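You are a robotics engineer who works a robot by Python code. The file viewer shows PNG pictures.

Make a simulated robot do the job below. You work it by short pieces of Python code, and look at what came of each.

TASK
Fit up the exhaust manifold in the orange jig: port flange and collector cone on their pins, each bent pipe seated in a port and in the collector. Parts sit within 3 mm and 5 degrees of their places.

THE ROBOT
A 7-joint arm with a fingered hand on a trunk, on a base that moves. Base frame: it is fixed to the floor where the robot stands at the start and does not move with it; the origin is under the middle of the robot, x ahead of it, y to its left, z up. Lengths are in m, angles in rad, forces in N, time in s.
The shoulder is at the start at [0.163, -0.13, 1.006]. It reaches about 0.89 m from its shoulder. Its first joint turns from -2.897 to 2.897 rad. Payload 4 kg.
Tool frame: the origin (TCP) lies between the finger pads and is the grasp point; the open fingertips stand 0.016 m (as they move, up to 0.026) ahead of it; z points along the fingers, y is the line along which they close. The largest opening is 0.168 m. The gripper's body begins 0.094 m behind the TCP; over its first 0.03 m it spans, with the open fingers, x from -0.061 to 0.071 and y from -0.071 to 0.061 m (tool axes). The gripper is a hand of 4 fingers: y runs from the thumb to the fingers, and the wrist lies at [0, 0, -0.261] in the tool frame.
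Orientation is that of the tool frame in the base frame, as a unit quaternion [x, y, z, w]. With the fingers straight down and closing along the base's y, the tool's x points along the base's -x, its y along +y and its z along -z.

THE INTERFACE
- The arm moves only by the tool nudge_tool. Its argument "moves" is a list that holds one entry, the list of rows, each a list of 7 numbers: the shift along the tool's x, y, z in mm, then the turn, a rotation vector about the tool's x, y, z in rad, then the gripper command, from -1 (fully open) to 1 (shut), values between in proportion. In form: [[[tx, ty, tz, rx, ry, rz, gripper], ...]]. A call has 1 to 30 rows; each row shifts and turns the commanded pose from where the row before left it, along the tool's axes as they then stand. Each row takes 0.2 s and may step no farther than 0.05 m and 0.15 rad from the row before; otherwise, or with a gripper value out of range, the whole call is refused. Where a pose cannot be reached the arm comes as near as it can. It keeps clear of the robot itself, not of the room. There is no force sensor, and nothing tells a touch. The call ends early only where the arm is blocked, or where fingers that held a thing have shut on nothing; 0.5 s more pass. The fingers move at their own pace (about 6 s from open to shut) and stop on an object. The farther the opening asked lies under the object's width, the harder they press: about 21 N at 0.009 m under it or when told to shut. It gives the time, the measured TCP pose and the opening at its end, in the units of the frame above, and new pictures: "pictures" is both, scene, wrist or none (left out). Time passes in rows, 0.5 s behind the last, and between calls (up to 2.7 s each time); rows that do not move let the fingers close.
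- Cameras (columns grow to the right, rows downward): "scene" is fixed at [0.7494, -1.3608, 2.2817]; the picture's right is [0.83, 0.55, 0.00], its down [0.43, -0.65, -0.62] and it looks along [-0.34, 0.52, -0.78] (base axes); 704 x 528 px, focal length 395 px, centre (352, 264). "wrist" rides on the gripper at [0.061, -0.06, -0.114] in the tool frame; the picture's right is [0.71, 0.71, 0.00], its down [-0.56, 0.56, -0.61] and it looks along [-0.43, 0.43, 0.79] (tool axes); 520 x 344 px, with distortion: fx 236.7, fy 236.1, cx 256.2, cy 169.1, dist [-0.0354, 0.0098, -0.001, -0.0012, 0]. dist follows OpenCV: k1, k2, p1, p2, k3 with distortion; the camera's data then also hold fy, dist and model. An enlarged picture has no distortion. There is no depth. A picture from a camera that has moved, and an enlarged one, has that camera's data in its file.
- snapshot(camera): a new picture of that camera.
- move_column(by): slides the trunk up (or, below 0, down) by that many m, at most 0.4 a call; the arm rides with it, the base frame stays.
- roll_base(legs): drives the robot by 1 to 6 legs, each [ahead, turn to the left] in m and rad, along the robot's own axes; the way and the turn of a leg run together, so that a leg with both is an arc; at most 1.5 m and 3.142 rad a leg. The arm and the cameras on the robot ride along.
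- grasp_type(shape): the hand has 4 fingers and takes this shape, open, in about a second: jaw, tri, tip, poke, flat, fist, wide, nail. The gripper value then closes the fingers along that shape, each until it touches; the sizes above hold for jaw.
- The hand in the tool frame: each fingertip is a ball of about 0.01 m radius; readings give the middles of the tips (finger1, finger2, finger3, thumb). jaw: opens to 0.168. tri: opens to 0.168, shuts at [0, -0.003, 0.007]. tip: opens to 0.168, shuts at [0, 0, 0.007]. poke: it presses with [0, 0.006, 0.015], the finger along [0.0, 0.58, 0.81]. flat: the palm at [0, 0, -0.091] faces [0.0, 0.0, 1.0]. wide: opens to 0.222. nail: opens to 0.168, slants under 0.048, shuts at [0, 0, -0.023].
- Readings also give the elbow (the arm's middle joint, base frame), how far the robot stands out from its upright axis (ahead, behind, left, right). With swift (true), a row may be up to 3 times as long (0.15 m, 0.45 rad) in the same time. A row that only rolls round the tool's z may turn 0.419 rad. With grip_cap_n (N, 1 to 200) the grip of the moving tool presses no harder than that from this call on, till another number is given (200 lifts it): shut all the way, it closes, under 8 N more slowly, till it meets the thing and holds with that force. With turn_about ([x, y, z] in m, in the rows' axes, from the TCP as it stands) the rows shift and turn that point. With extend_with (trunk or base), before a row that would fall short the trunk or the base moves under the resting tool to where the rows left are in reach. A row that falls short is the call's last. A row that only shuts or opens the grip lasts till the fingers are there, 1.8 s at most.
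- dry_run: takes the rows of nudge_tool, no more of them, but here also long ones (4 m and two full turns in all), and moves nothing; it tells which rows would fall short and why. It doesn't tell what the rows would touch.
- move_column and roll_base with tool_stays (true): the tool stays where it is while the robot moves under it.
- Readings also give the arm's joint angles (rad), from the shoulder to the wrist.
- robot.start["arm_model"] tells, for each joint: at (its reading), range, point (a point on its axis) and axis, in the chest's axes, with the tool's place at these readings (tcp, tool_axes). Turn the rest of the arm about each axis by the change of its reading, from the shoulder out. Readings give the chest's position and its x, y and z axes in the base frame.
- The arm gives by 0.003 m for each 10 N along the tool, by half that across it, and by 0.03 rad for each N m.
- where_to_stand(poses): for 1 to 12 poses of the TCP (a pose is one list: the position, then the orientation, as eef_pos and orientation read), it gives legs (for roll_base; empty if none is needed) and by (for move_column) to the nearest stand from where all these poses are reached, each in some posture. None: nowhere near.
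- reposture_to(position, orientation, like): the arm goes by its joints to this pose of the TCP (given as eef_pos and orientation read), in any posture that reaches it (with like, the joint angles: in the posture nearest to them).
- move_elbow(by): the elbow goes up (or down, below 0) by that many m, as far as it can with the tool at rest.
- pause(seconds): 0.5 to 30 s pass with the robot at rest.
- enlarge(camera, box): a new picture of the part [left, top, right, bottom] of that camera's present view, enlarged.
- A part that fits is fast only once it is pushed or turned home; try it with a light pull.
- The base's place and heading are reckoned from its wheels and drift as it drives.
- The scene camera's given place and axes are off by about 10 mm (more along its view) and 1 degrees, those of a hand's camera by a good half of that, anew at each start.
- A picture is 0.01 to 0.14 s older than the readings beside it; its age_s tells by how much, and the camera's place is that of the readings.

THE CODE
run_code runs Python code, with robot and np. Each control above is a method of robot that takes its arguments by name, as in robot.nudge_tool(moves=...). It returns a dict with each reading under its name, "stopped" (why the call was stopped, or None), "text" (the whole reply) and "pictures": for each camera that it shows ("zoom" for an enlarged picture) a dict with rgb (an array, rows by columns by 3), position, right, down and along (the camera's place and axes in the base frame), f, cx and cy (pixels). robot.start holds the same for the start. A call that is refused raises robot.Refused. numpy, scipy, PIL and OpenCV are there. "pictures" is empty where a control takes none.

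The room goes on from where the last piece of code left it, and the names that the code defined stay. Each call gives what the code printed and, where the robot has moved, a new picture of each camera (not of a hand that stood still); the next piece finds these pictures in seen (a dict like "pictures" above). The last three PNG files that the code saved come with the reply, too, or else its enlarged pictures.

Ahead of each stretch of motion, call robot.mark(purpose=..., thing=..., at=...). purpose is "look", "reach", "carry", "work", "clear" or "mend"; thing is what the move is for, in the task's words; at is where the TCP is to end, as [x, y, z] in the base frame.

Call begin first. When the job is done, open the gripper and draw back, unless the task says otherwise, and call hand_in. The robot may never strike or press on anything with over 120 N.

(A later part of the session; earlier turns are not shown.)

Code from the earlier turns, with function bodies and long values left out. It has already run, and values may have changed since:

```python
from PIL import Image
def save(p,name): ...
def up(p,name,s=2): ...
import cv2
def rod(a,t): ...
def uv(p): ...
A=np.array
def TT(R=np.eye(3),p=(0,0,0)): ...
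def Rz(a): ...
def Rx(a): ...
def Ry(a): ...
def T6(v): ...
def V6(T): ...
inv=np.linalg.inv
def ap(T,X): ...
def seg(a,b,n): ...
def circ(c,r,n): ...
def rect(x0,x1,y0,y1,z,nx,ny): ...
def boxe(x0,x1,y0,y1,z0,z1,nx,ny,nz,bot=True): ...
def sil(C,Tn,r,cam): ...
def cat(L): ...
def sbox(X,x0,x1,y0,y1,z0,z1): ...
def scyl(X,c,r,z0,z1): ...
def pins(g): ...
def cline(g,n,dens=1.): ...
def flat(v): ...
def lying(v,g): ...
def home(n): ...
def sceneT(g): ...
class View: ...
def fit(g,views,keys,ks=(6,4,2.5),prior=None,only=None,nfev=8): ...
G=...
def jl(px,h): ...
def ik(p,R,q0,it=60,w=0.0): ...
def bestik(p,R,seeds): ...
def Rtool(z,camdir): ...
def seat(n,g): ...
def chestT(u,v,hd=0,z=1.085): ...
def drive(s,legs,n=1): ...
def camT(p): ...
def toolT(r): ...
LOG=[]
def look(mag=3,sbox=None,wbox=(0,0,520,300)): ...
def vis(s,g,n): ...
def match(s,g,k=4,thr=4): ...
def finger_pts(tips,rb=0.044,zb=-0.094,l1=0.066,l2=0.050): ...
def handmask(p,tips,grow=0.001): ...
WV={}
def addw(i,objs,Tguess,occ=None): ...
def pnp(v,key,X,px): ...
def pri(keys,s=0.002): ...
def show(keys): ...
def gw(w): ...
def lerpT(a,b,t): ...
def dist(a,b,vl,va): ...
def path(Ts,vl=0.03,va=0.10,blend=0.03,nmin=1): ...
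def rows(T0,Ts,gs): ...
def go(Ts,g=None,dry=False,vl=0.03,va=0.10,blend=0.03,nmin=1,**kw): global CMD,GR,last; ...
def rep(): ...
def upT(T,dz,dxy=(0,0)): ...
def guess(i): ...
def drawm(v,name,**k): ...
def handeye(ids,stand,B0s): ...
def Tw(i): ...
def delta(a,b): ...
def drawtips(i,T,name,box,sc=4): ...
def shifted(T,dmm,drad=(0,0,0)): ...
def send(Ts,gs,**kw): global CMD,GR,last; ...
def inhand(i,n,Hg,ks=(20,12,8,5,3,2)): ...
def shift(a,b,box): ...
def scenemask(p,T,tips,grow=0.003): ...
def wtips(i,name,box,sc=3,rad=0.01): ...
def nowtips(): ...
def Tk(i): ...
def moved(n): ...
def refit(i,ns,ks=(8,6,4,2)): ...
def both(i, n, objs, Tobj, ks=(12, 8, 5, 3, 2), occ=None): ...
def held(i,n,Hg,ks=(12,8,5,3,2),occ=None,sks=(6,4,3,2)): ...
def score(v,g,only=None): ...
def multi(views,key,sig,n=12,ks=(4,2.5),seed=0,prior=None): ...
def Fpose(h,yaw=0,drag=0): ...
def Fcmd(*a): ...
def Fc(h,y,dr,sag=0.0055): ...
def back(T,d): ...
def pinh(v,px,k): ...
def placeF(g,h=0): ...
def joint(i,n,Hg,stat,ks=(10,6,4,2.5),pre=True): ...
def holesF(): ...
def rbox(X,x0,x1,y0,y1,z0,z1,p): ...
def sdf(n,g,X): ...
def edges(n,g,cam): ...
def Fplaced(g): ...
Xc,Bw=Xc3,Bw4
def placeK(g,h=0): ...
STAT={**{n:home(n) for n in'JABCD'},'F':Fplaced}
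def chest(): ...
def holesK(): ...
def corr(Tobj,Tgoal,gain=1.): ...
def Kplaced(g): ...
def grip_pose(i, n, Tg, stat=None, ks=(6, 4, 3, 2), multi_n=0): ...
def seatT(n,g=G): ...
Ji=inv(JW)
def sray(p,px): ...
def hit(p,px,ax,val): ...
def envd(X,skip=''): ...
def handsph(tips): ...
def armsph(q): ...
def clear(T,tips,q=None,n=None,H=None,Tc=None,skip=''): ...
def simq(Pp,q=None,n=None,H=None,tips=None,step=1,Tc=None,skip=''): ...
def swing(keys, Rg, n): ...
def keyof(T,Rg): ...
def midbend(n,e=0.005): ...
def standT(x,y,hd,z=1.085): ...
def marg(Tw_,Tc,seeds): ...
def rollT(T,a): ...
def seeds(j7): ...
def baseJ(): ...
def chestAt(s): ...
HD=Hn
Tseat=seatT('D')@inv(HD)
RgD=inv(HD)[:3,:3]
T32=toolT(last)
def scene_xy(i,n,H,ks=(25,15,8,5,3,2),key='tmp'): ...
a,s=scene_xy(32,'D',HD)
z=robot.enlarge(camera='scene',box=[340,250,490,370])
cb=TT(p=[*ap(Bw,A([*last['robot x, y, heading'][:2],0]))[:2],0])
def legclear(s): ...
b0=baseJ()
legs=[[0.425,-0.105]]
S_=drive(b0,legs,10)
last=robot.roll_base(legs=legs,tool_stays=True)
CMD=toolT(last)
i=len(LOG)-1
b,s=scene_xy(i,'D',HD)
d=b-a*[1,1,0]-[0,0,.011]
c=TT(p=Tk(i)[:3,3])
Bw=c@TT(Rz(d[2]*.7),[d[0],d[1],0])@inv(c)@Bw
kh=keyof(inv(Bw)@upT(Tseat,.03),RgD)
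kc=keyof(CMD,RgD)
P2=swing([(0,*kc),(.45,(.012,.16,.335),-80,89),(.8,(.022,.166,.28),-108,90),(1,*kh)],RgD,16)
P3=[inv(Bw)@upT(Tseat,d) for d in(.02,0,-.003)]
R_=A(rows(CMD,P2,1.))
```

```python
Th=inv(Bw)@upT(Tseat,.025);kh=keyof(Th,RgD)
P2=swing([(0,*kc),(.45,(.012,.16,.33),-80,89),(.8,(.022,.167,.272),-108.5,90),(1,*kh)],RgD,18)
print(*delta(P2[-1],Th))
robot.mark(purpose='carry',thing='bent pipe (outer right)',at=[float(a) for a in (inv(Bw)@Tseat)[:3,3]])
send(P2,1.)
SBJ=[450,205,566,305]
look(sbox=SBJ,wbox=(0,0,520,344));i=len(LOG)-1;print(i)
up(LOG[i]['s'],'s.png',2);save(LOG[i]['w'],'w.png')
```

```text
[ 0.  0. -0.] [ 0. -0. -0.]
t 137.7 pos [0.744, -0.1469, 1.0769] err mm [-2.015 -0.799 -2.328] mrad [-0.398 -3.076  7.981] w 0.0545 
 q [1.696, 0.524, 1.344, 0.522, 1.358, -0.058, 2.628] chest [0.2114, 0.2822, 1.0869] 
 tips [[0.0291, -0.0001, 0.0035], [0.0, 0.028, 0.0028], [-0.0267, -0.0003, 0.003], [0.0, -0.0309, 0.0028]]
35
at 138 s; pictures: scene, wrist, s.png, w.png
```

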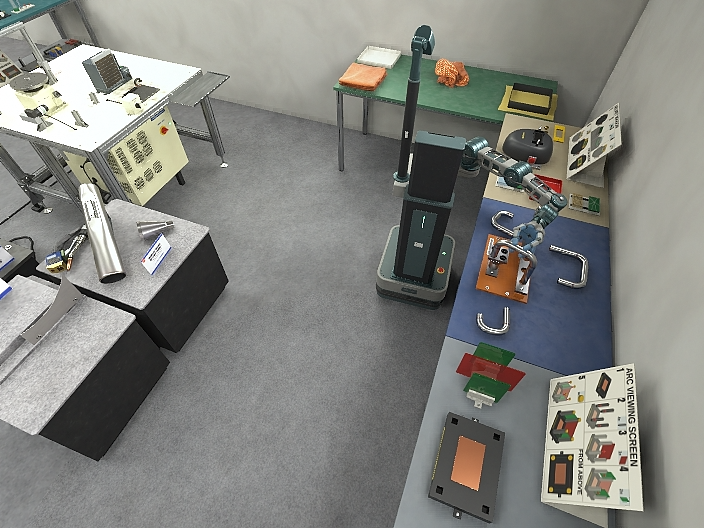

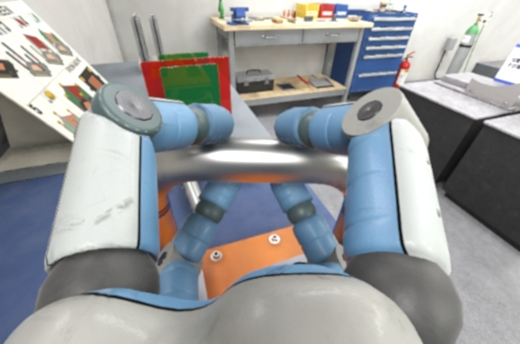

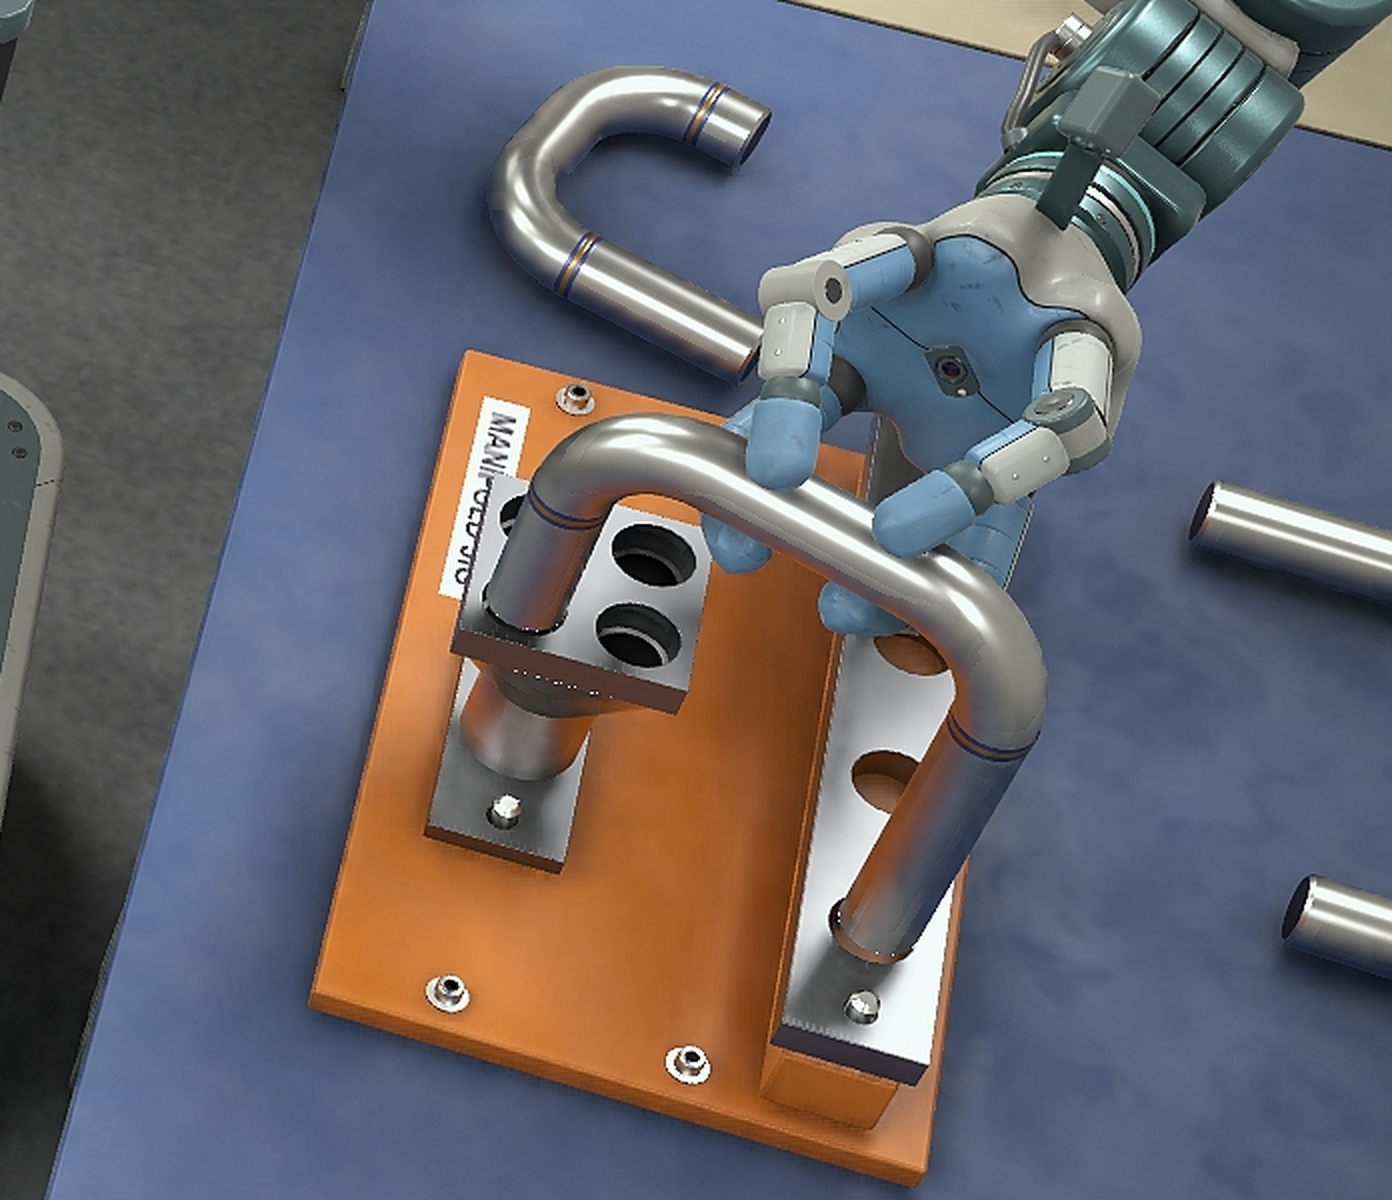

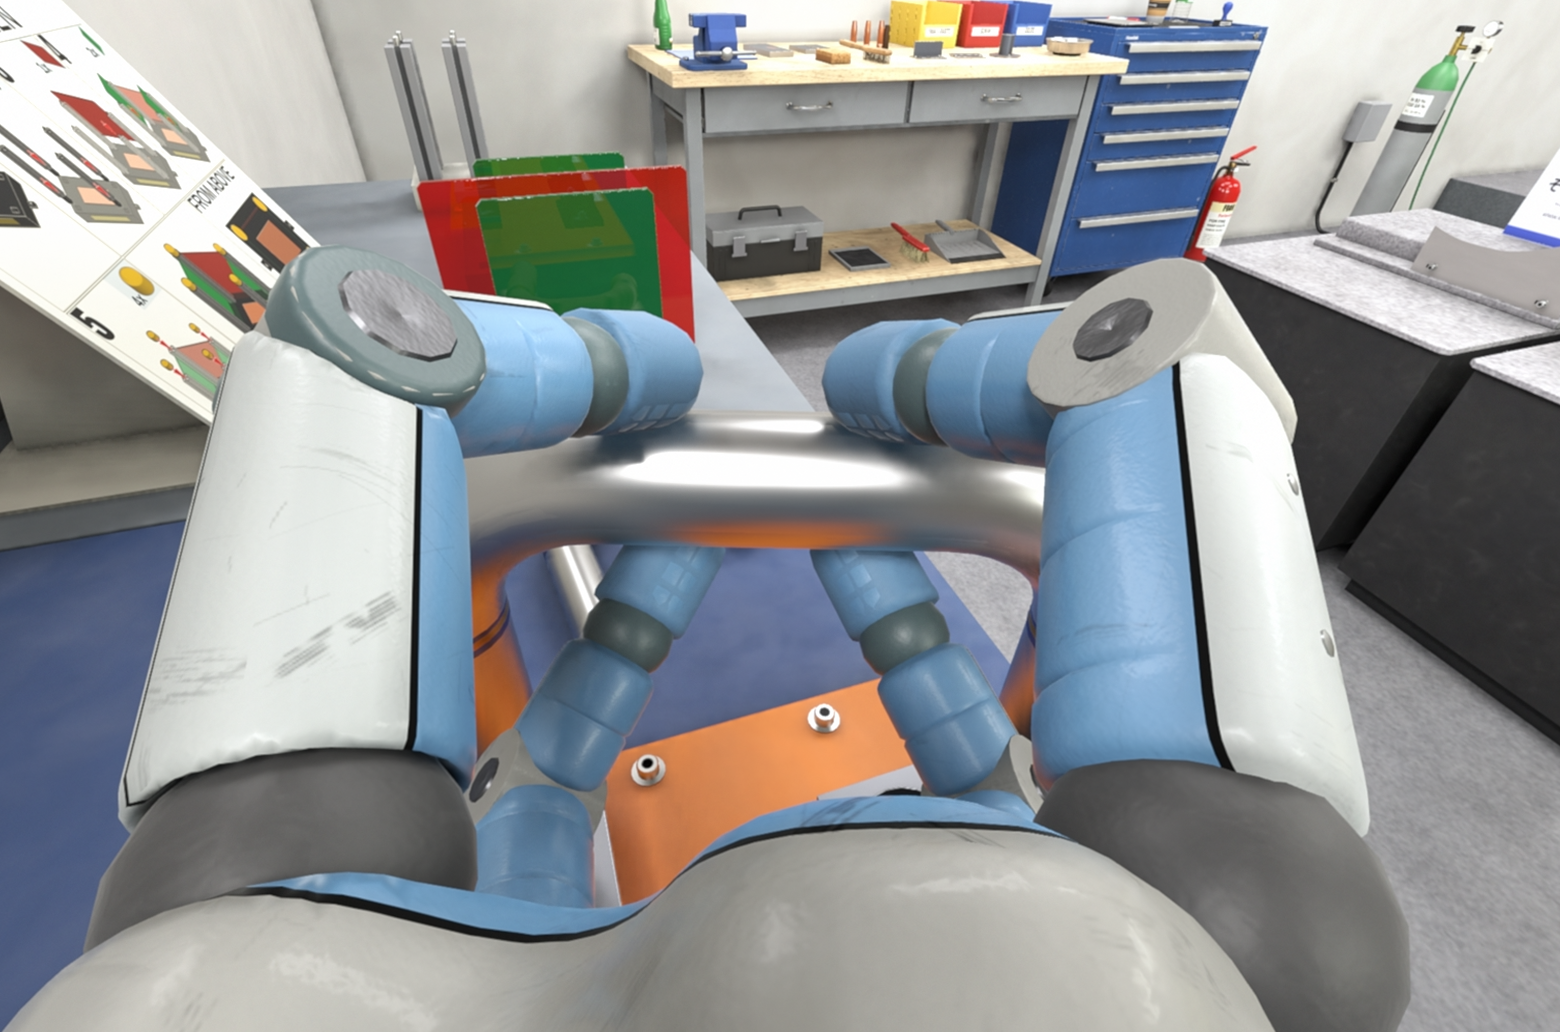

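```python
def goal(n):
    # seated pose through the holes of the flange and the collector as they lie
    T=seatT(n);e0=T[:3,3];e1=ap(T,A([-G['sp'+n],0,G['dl']]))
    hf=ap(STAT['F'](G),A([[0,y,0] for y in(-.105,-.035,.035,.105)]));hk=ap(STAT['K'](G),A([[x,y,0] for x in(-.02,.02) for y in(-.02,.02)]))
    a=hf[np.argmin(np.linalg.norm(hf[:,:2]-e0[:2],axis=1))][:2];b=hk[np.argmin(np.linalg.norm(hk[:,:2]-e1[:2],axis=1))][:2]
    u=(a-b)/np.linalg.norm(a-b);c=(a+b)/2+u*G['sp'+n]/2
    return TT(Rz(np.arctan2(u[1],u[0])),[*c,e0[2]])
def ends(n,T):
    X=inv(goal(n))@T;E=A([[0,0,0],[-G['sp'+n],0,G['dl']]]);d=(ap(X,E)-E)*1000;print(n,'long end',d[0].round(2),'short end',d[1].round(2),'tilt',(V6(X)[3:]*1000).round(1));return d
print(*delta(seatT('D'),goal('D')))
ends('D',Tk(35)@HD)
Hi,v=inhand(35,'D',HD,ks=(5,3,2))
H,TD,v,s=grip_pose(35,'D',Tk(35)@HD,multi_n=8);ends('D',TD);print(*delta(HD,H));ends('D',Tw(35)@HD)
drawm(v,'w.png',sc=1);drawm(s,'s.png',sc=2)
```

```text
[-0.096  1.037  0.   ] [0.    0.    9.122]
D long end [-0.87 -2.79 20.51] short end [-0.85 -2.37 20.58] tilt [ 3.4  0.4 -3.9]
in hand change [ 0.489  2.277  0.771  6.449 -4.475  8.568] sd [0.27  0.45  0.419 4.419 3.565 2.23 ] {'D': (30, 0.29)}
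fit {'J': (68, 0.21), 'C': (8, 1.59), 'D': (15, 0.24)} {'D': (116, 0.23)} sd [0.07 0.26 0.25 1.35 0.85 1.05] 
 hand vs kin [ 1.631 -3.741  0.48 ] [1.664 0.607 5.975]
D long end [ 1.33 -3.84 19.26] short end [ 0.86 -5.09 17.95] tilt [-11.6  -8.5  12.2]
[-1.338  1.027 -1.702] [18.886  4.802  9.667]
D long end [ 1.15 -5.56 20.92] short end [ 1.22 -6.15 21.12] tilt [5.  1.3 2. ]
at 138 s; pictures: w.png, s.png
```

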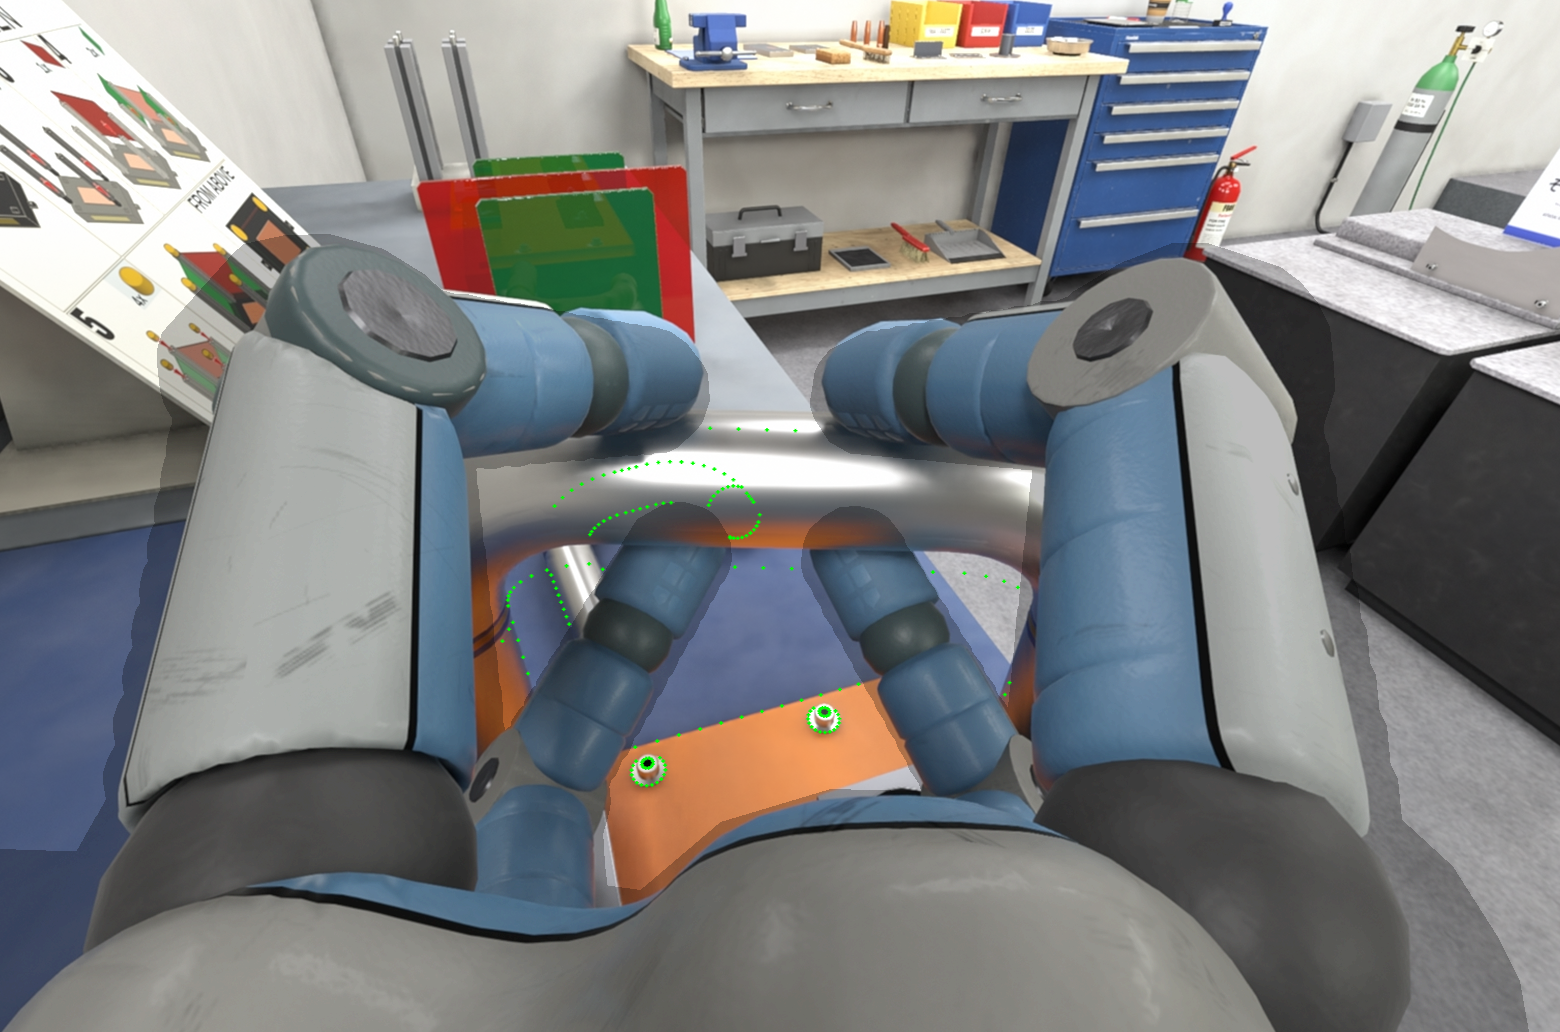

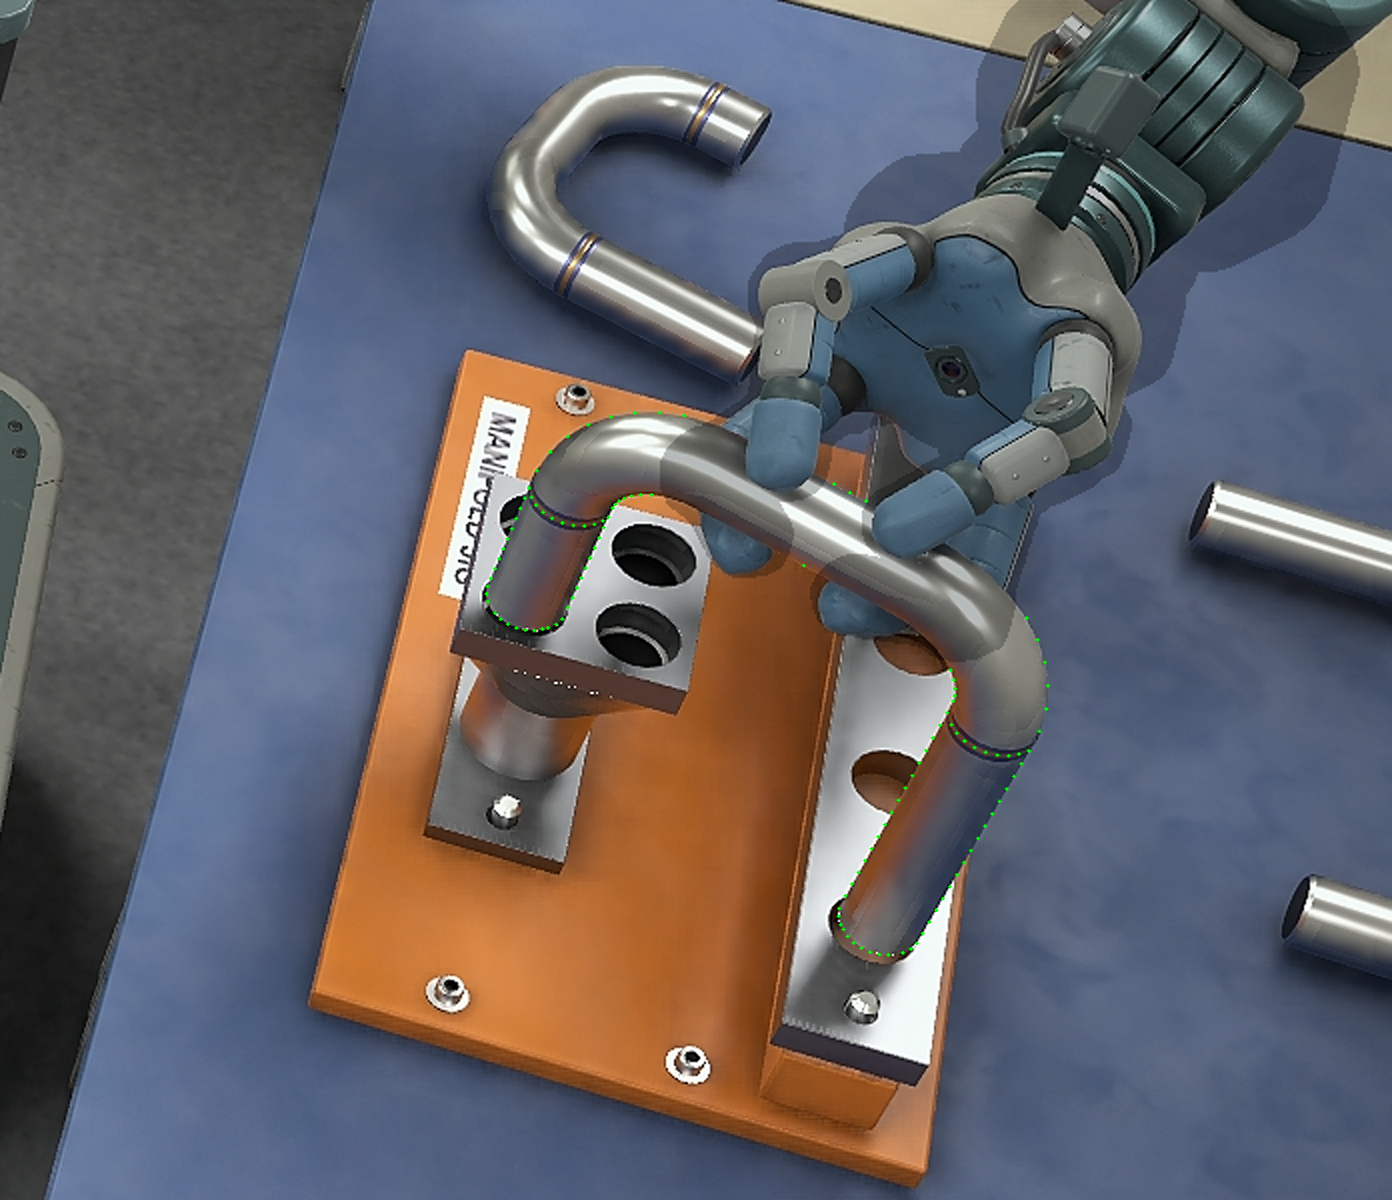

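```python
def seatfit(i,n,Hg,T0,stat,vh=None,unmask=None,ks=(5,3,2,2),zs=.002,xy=.01,useD=False,grow=.001):
    d=LOG[i];kh,kw=f'h{i}',f'w{i}';G[kh]=np.zeros(6);G[kw]=np.zeros(6);Tkin=Tk(i)
    hand=lambda g:T0@Xc@T6(g[kw])@inv(Xc);Hf=lambda g:Hg@T6(g[kh]);fo=lambda g:hand(g)@Hf(g)
    m=handmask(d['w'],d['r']['fingertips']).astype(np.uint8)
    for pl in unmask or []: cv2.fillPoly(m,[A(pl,np.int32)],0)
    v=View(d['w'],lambda g:hand(g)@Xc,{**stat,**({n:fo} if useD else {})},m>0,occ={} if useD else {n:fo});WV[i]=v
    s=View(d['s'],sceneT,{n:fo},scenemask(d['s'],T0,d['r']['fingertips'],grow),occ={k:f for k,f in STAT.items() if k!=n},sig=.3);vs=[v,s]
    for j in vh or []: vs.append(View(LOG[j]['w'],lambda g:Xc,{n:Hf},handmask(LOG[j]['w'],LOG[j]['r']['fingertips'])))
    def pr(g):
        dp,dr=delta(Tkin,hand(g));return np.r_[dp/1000/[xy,xy,zs],dr/[3,3,max(3,xy*2000)],g[kh][:3]/.005,g[kh][3:]/.03]
    sd=fit(G,vs,[kw,kh],ks=ks,prior=pr);print([x.stat(G) for x in vs],'\n hand vs kin',*delta(Tkin,hand(G)),'in hand',G[kh]*1000)
    return Hf(G),fo(G),v,s
um=[[(730,812),(800,796),(815,790),(885,783),(915,783),(905,740),(880,690),(640,750),(612,790),(598,830),(597,900),(650,895),(690,845)]]
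st3={k:STAT[k] for k in 'JFK'}
H,TD,v,s=seatfit(35,'D',HD,Tw(35),st3,vh=[32],unmask=um);ends('D',TD)
drawm(v,'w.png',sc=2);Image.open('w.png').crop((1000,1200,2100,1900)).save('w.png');drawm(s,'s.png',sc=3);Image.open('s.png').crop((550,550,1700,1650)).save('s.png')
```

```text
[{'J': (68, 0.25), 'F': (5, 1.06), 'K': (6, 0.17)}, {'D': (120, 0.19)}, {'D': (34, 0.33)}] 
 hand vs kin [ 1.403 -2.7   -0.503] [-4.893 -0.099  6.965] in hand [ 0.468  0.004  0.963 -5.951 -7.347  6.304]
D long end [ 1.5  -5.48 21.04] short end [ 1.08 -6.52 19.85] tilt [-7.4 -7.7  9.3]
at 138 s; pictures: w.png, s.png
```

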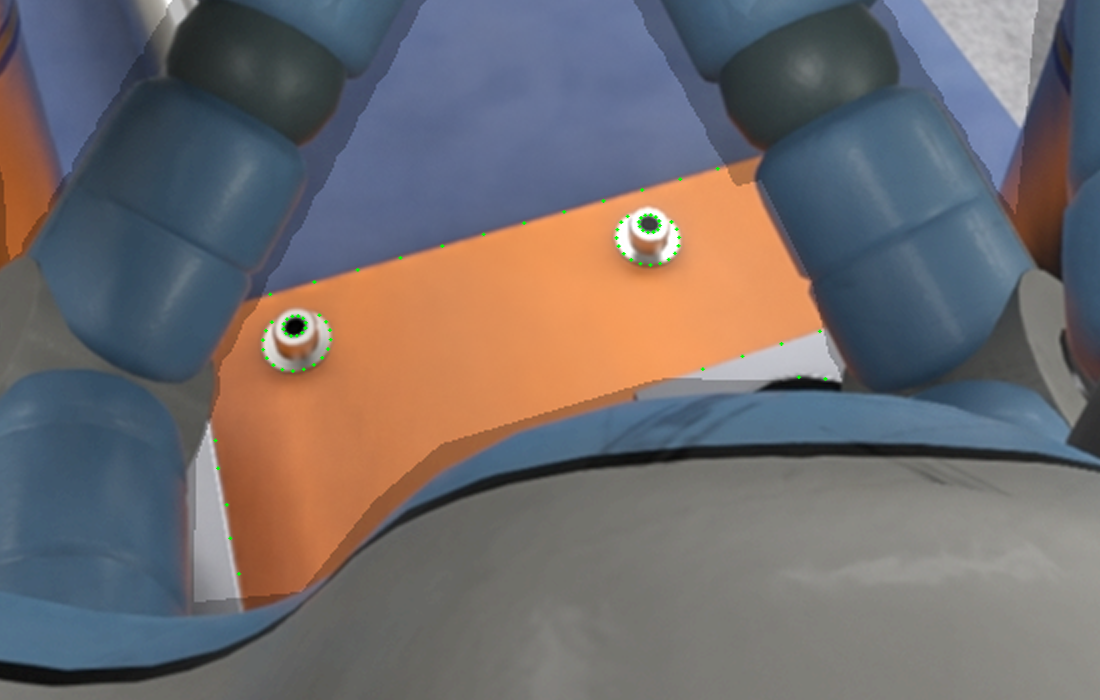

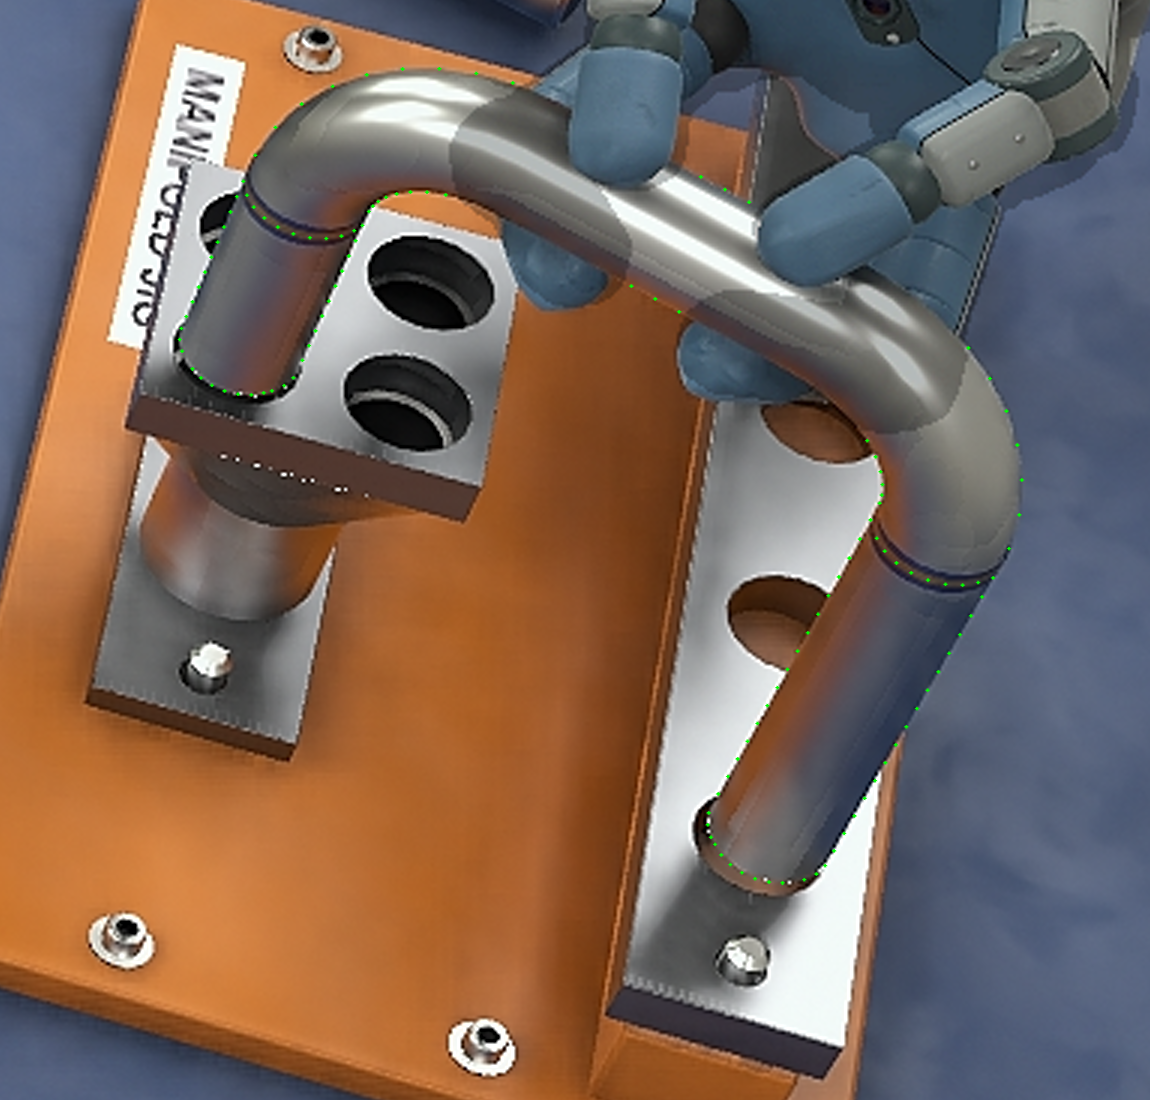

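```python
HD=H;Tseat=goal('D')@inv(HD)
Ta=corr(TD,upT(goal('D'),.0175));Tb=corr(TD,upT(goal('D'),.0135))
Tprev=Tw(35)@inv(Tk(35))
go([Ta,Tb],vl=.005,blend=.002,nmin=4)
look(sbox=SBJ,wbox=(0,0,520,344));i=len(LOG)-1;print(i)
H,TD,v,s=seatfit(i,'D',HD,Tprev@Tk(i),st3,vh=[32],unmask=um);ends('D',TD);ends('D',Tprev@Tk(i)@HD)
drawm(v,'w.png',sc=2);Image.open('w.png').crop((1000,1200,2100,1900)).save('w.png');drawm(s,'s.png',sc=3);Image.open('s.png').crop((550,550,1700,1650)).save('s.png')
```

```text
t 139.0 pos [0.7454, -0.1421, 1.0719] err mm [-1.258 -0.972 -0.433] mrad [ 0.146 -0.177  7.589] w 0.0545 
 q [1.724, 0.476, 1.361, 0.501, 1.384, -0.04, 2.62] chest [0.2113, 0.2822, 1.0869] 
 tips [[0.0291, -0.0001, 0.0035], [0.0, 0.028, 0.0028], [-0.0267, -0.0003, 0.003], [0.0, -0.0309, 0.0028]]
36
[{'J': (63, 0.21), 'F': (6, 0.21), 'K': (12, 0.13)}, {'D': (120, 0.15)}, {'D': (34, 0.35)}] 
 hand vs kin [ 0.404 -3.574 -0.944] [-4.143  0.761  7.475] in hand [ 0.032  0.106  0.073  0.193 -0.615  0.783]
D long end [ 1.23  0.31 14.81] short end [ 1.19  0.21 14.72] tilt [ 0.2 -0.6  0.6]
D long end [ 2.17  1.06 15.22] short end [ 2.12  1.2  15.08] tilt [-0.6 -0.9 -0.7]
at 139 s; pictures: scene, wrist, w.png, s.png
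```

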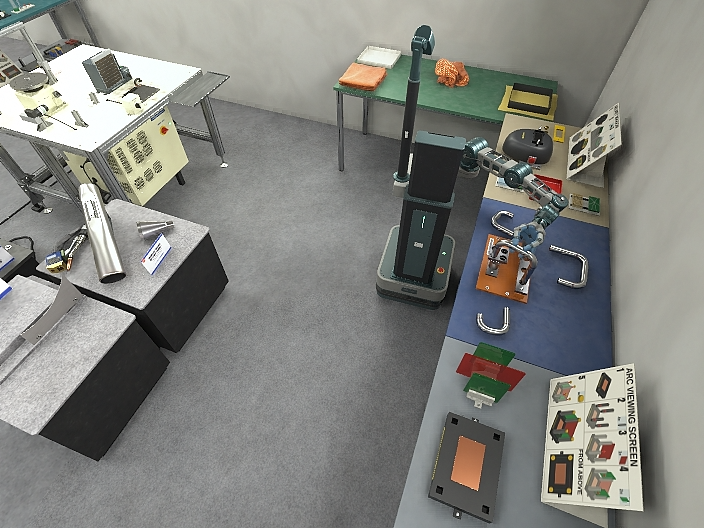

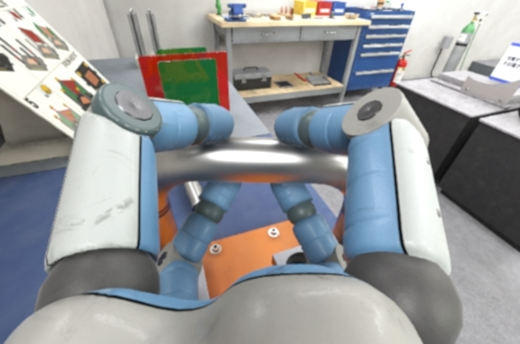

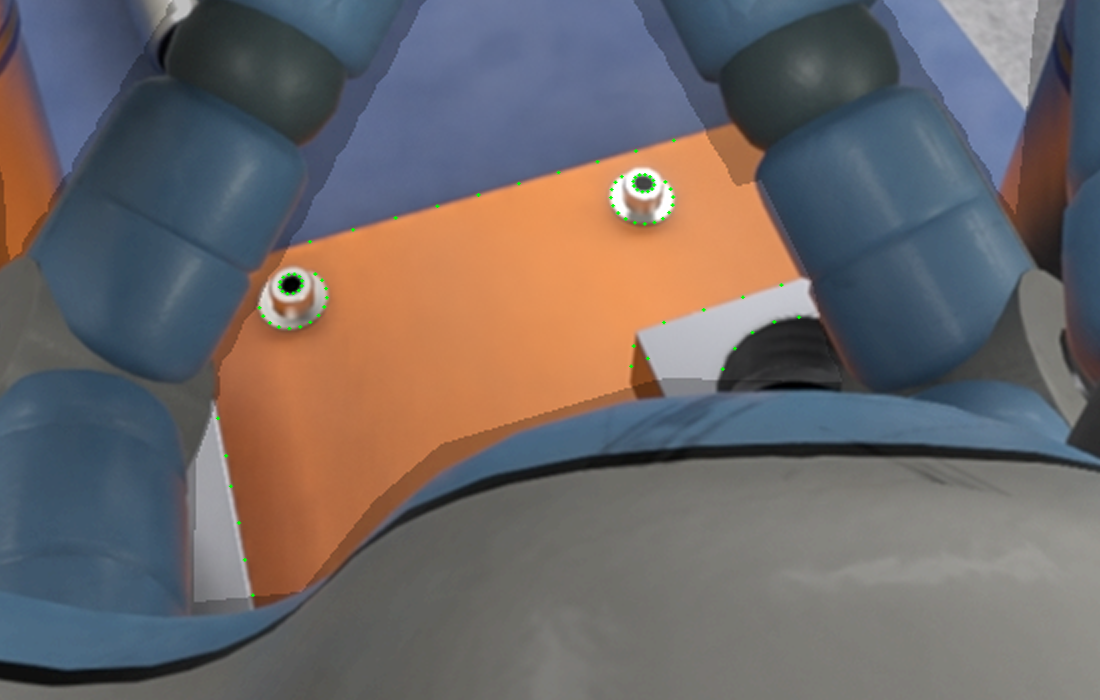

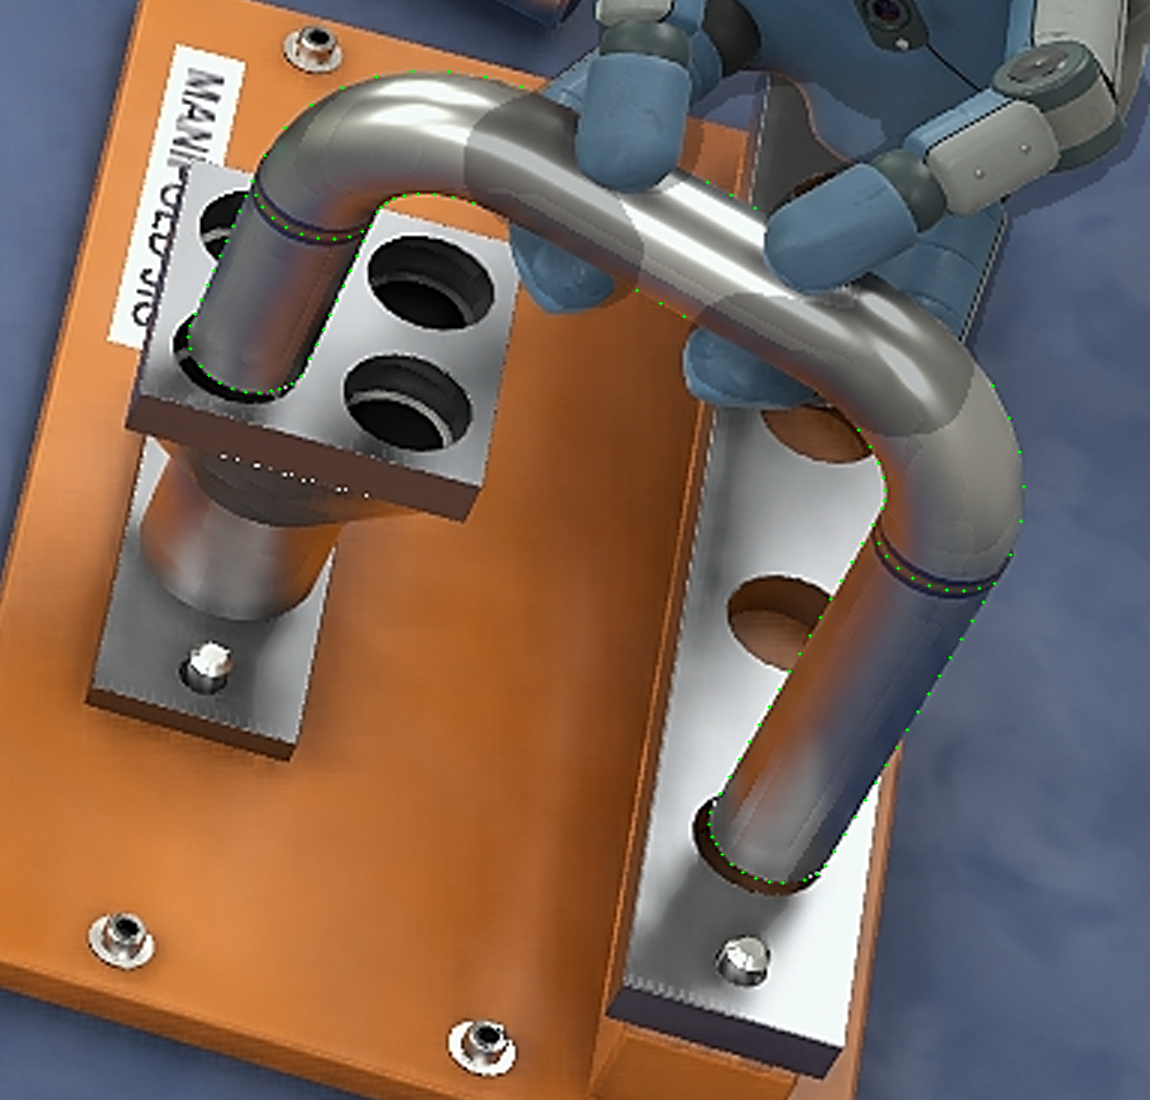

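```python
HD=H;Tprev=Tw(36)@inv(Tk(36))
go([corr(TD,upT(goal('D'),.0115)),corr(TD,upT(goal('D'),-.0012))],vl=.004,blend=.002,nmin=6)
look(sbox=SBJ,wbox=(0,0,520,344));i=len(LOG)-1;print(i)
H,TD,v,s=seatfit(i,'D',HD,Tprev@Tk(i),st3,vh=[32],unmask=um);ends('D',TD);ends('D',Tprev@Tk(i)@HD)
drawm(v,'w.png',sc=2);Image.open('w.png').crop((1000,1200,2100,1900)).save('w.png');drawm(s,'s.png',sc=3);Image.open('s.png').crop((550,550,1700,1650)).save('s.png')
```

```text
t 140.9 pos [0.7452, -0.1416, 1.0565] err mm [-0.306 -0.429  0.132] mrad [-2.703 -4.239  9.416] w 0.0545 
 q [1.719, 0.482, 1.396, 0.499, 1.386, -0.051, 2.653] chest [0.2112, 0.2823, 1.087] 
 tips [[0.0291, -0.0001, 0.0035], [0.0, 0.028, 0.0028], [-0.0267, -0.0003, 0.003], [0.0, -0.0309, 0.0028]]
37
[{'J': (50, 0.18), 'F': (6, 0.23), 'K': (14, 0.13)}, {'D': (91, 0.16)}, {'D': (33, 0.29)}] 
 hand vs kin [ 0.974 -4.148 -1.419] [-3.651 -0.625  5.935] in hand [ 0.084 -0.045 -0.19   1.85   0.165 -2.265]
D long end [ 0.59  0.48 -0.02] short end [ 0.5   0.72 -0.27] tilt [-0.3 -1.6 -1.4]
D long end [-0.35  0.95  0.55] short end [-0.38  0.74  0.48] tilt [-2.9 -0.5  2.4]
at 141 s; pictures: scene, wrist, w.png, s.png
```

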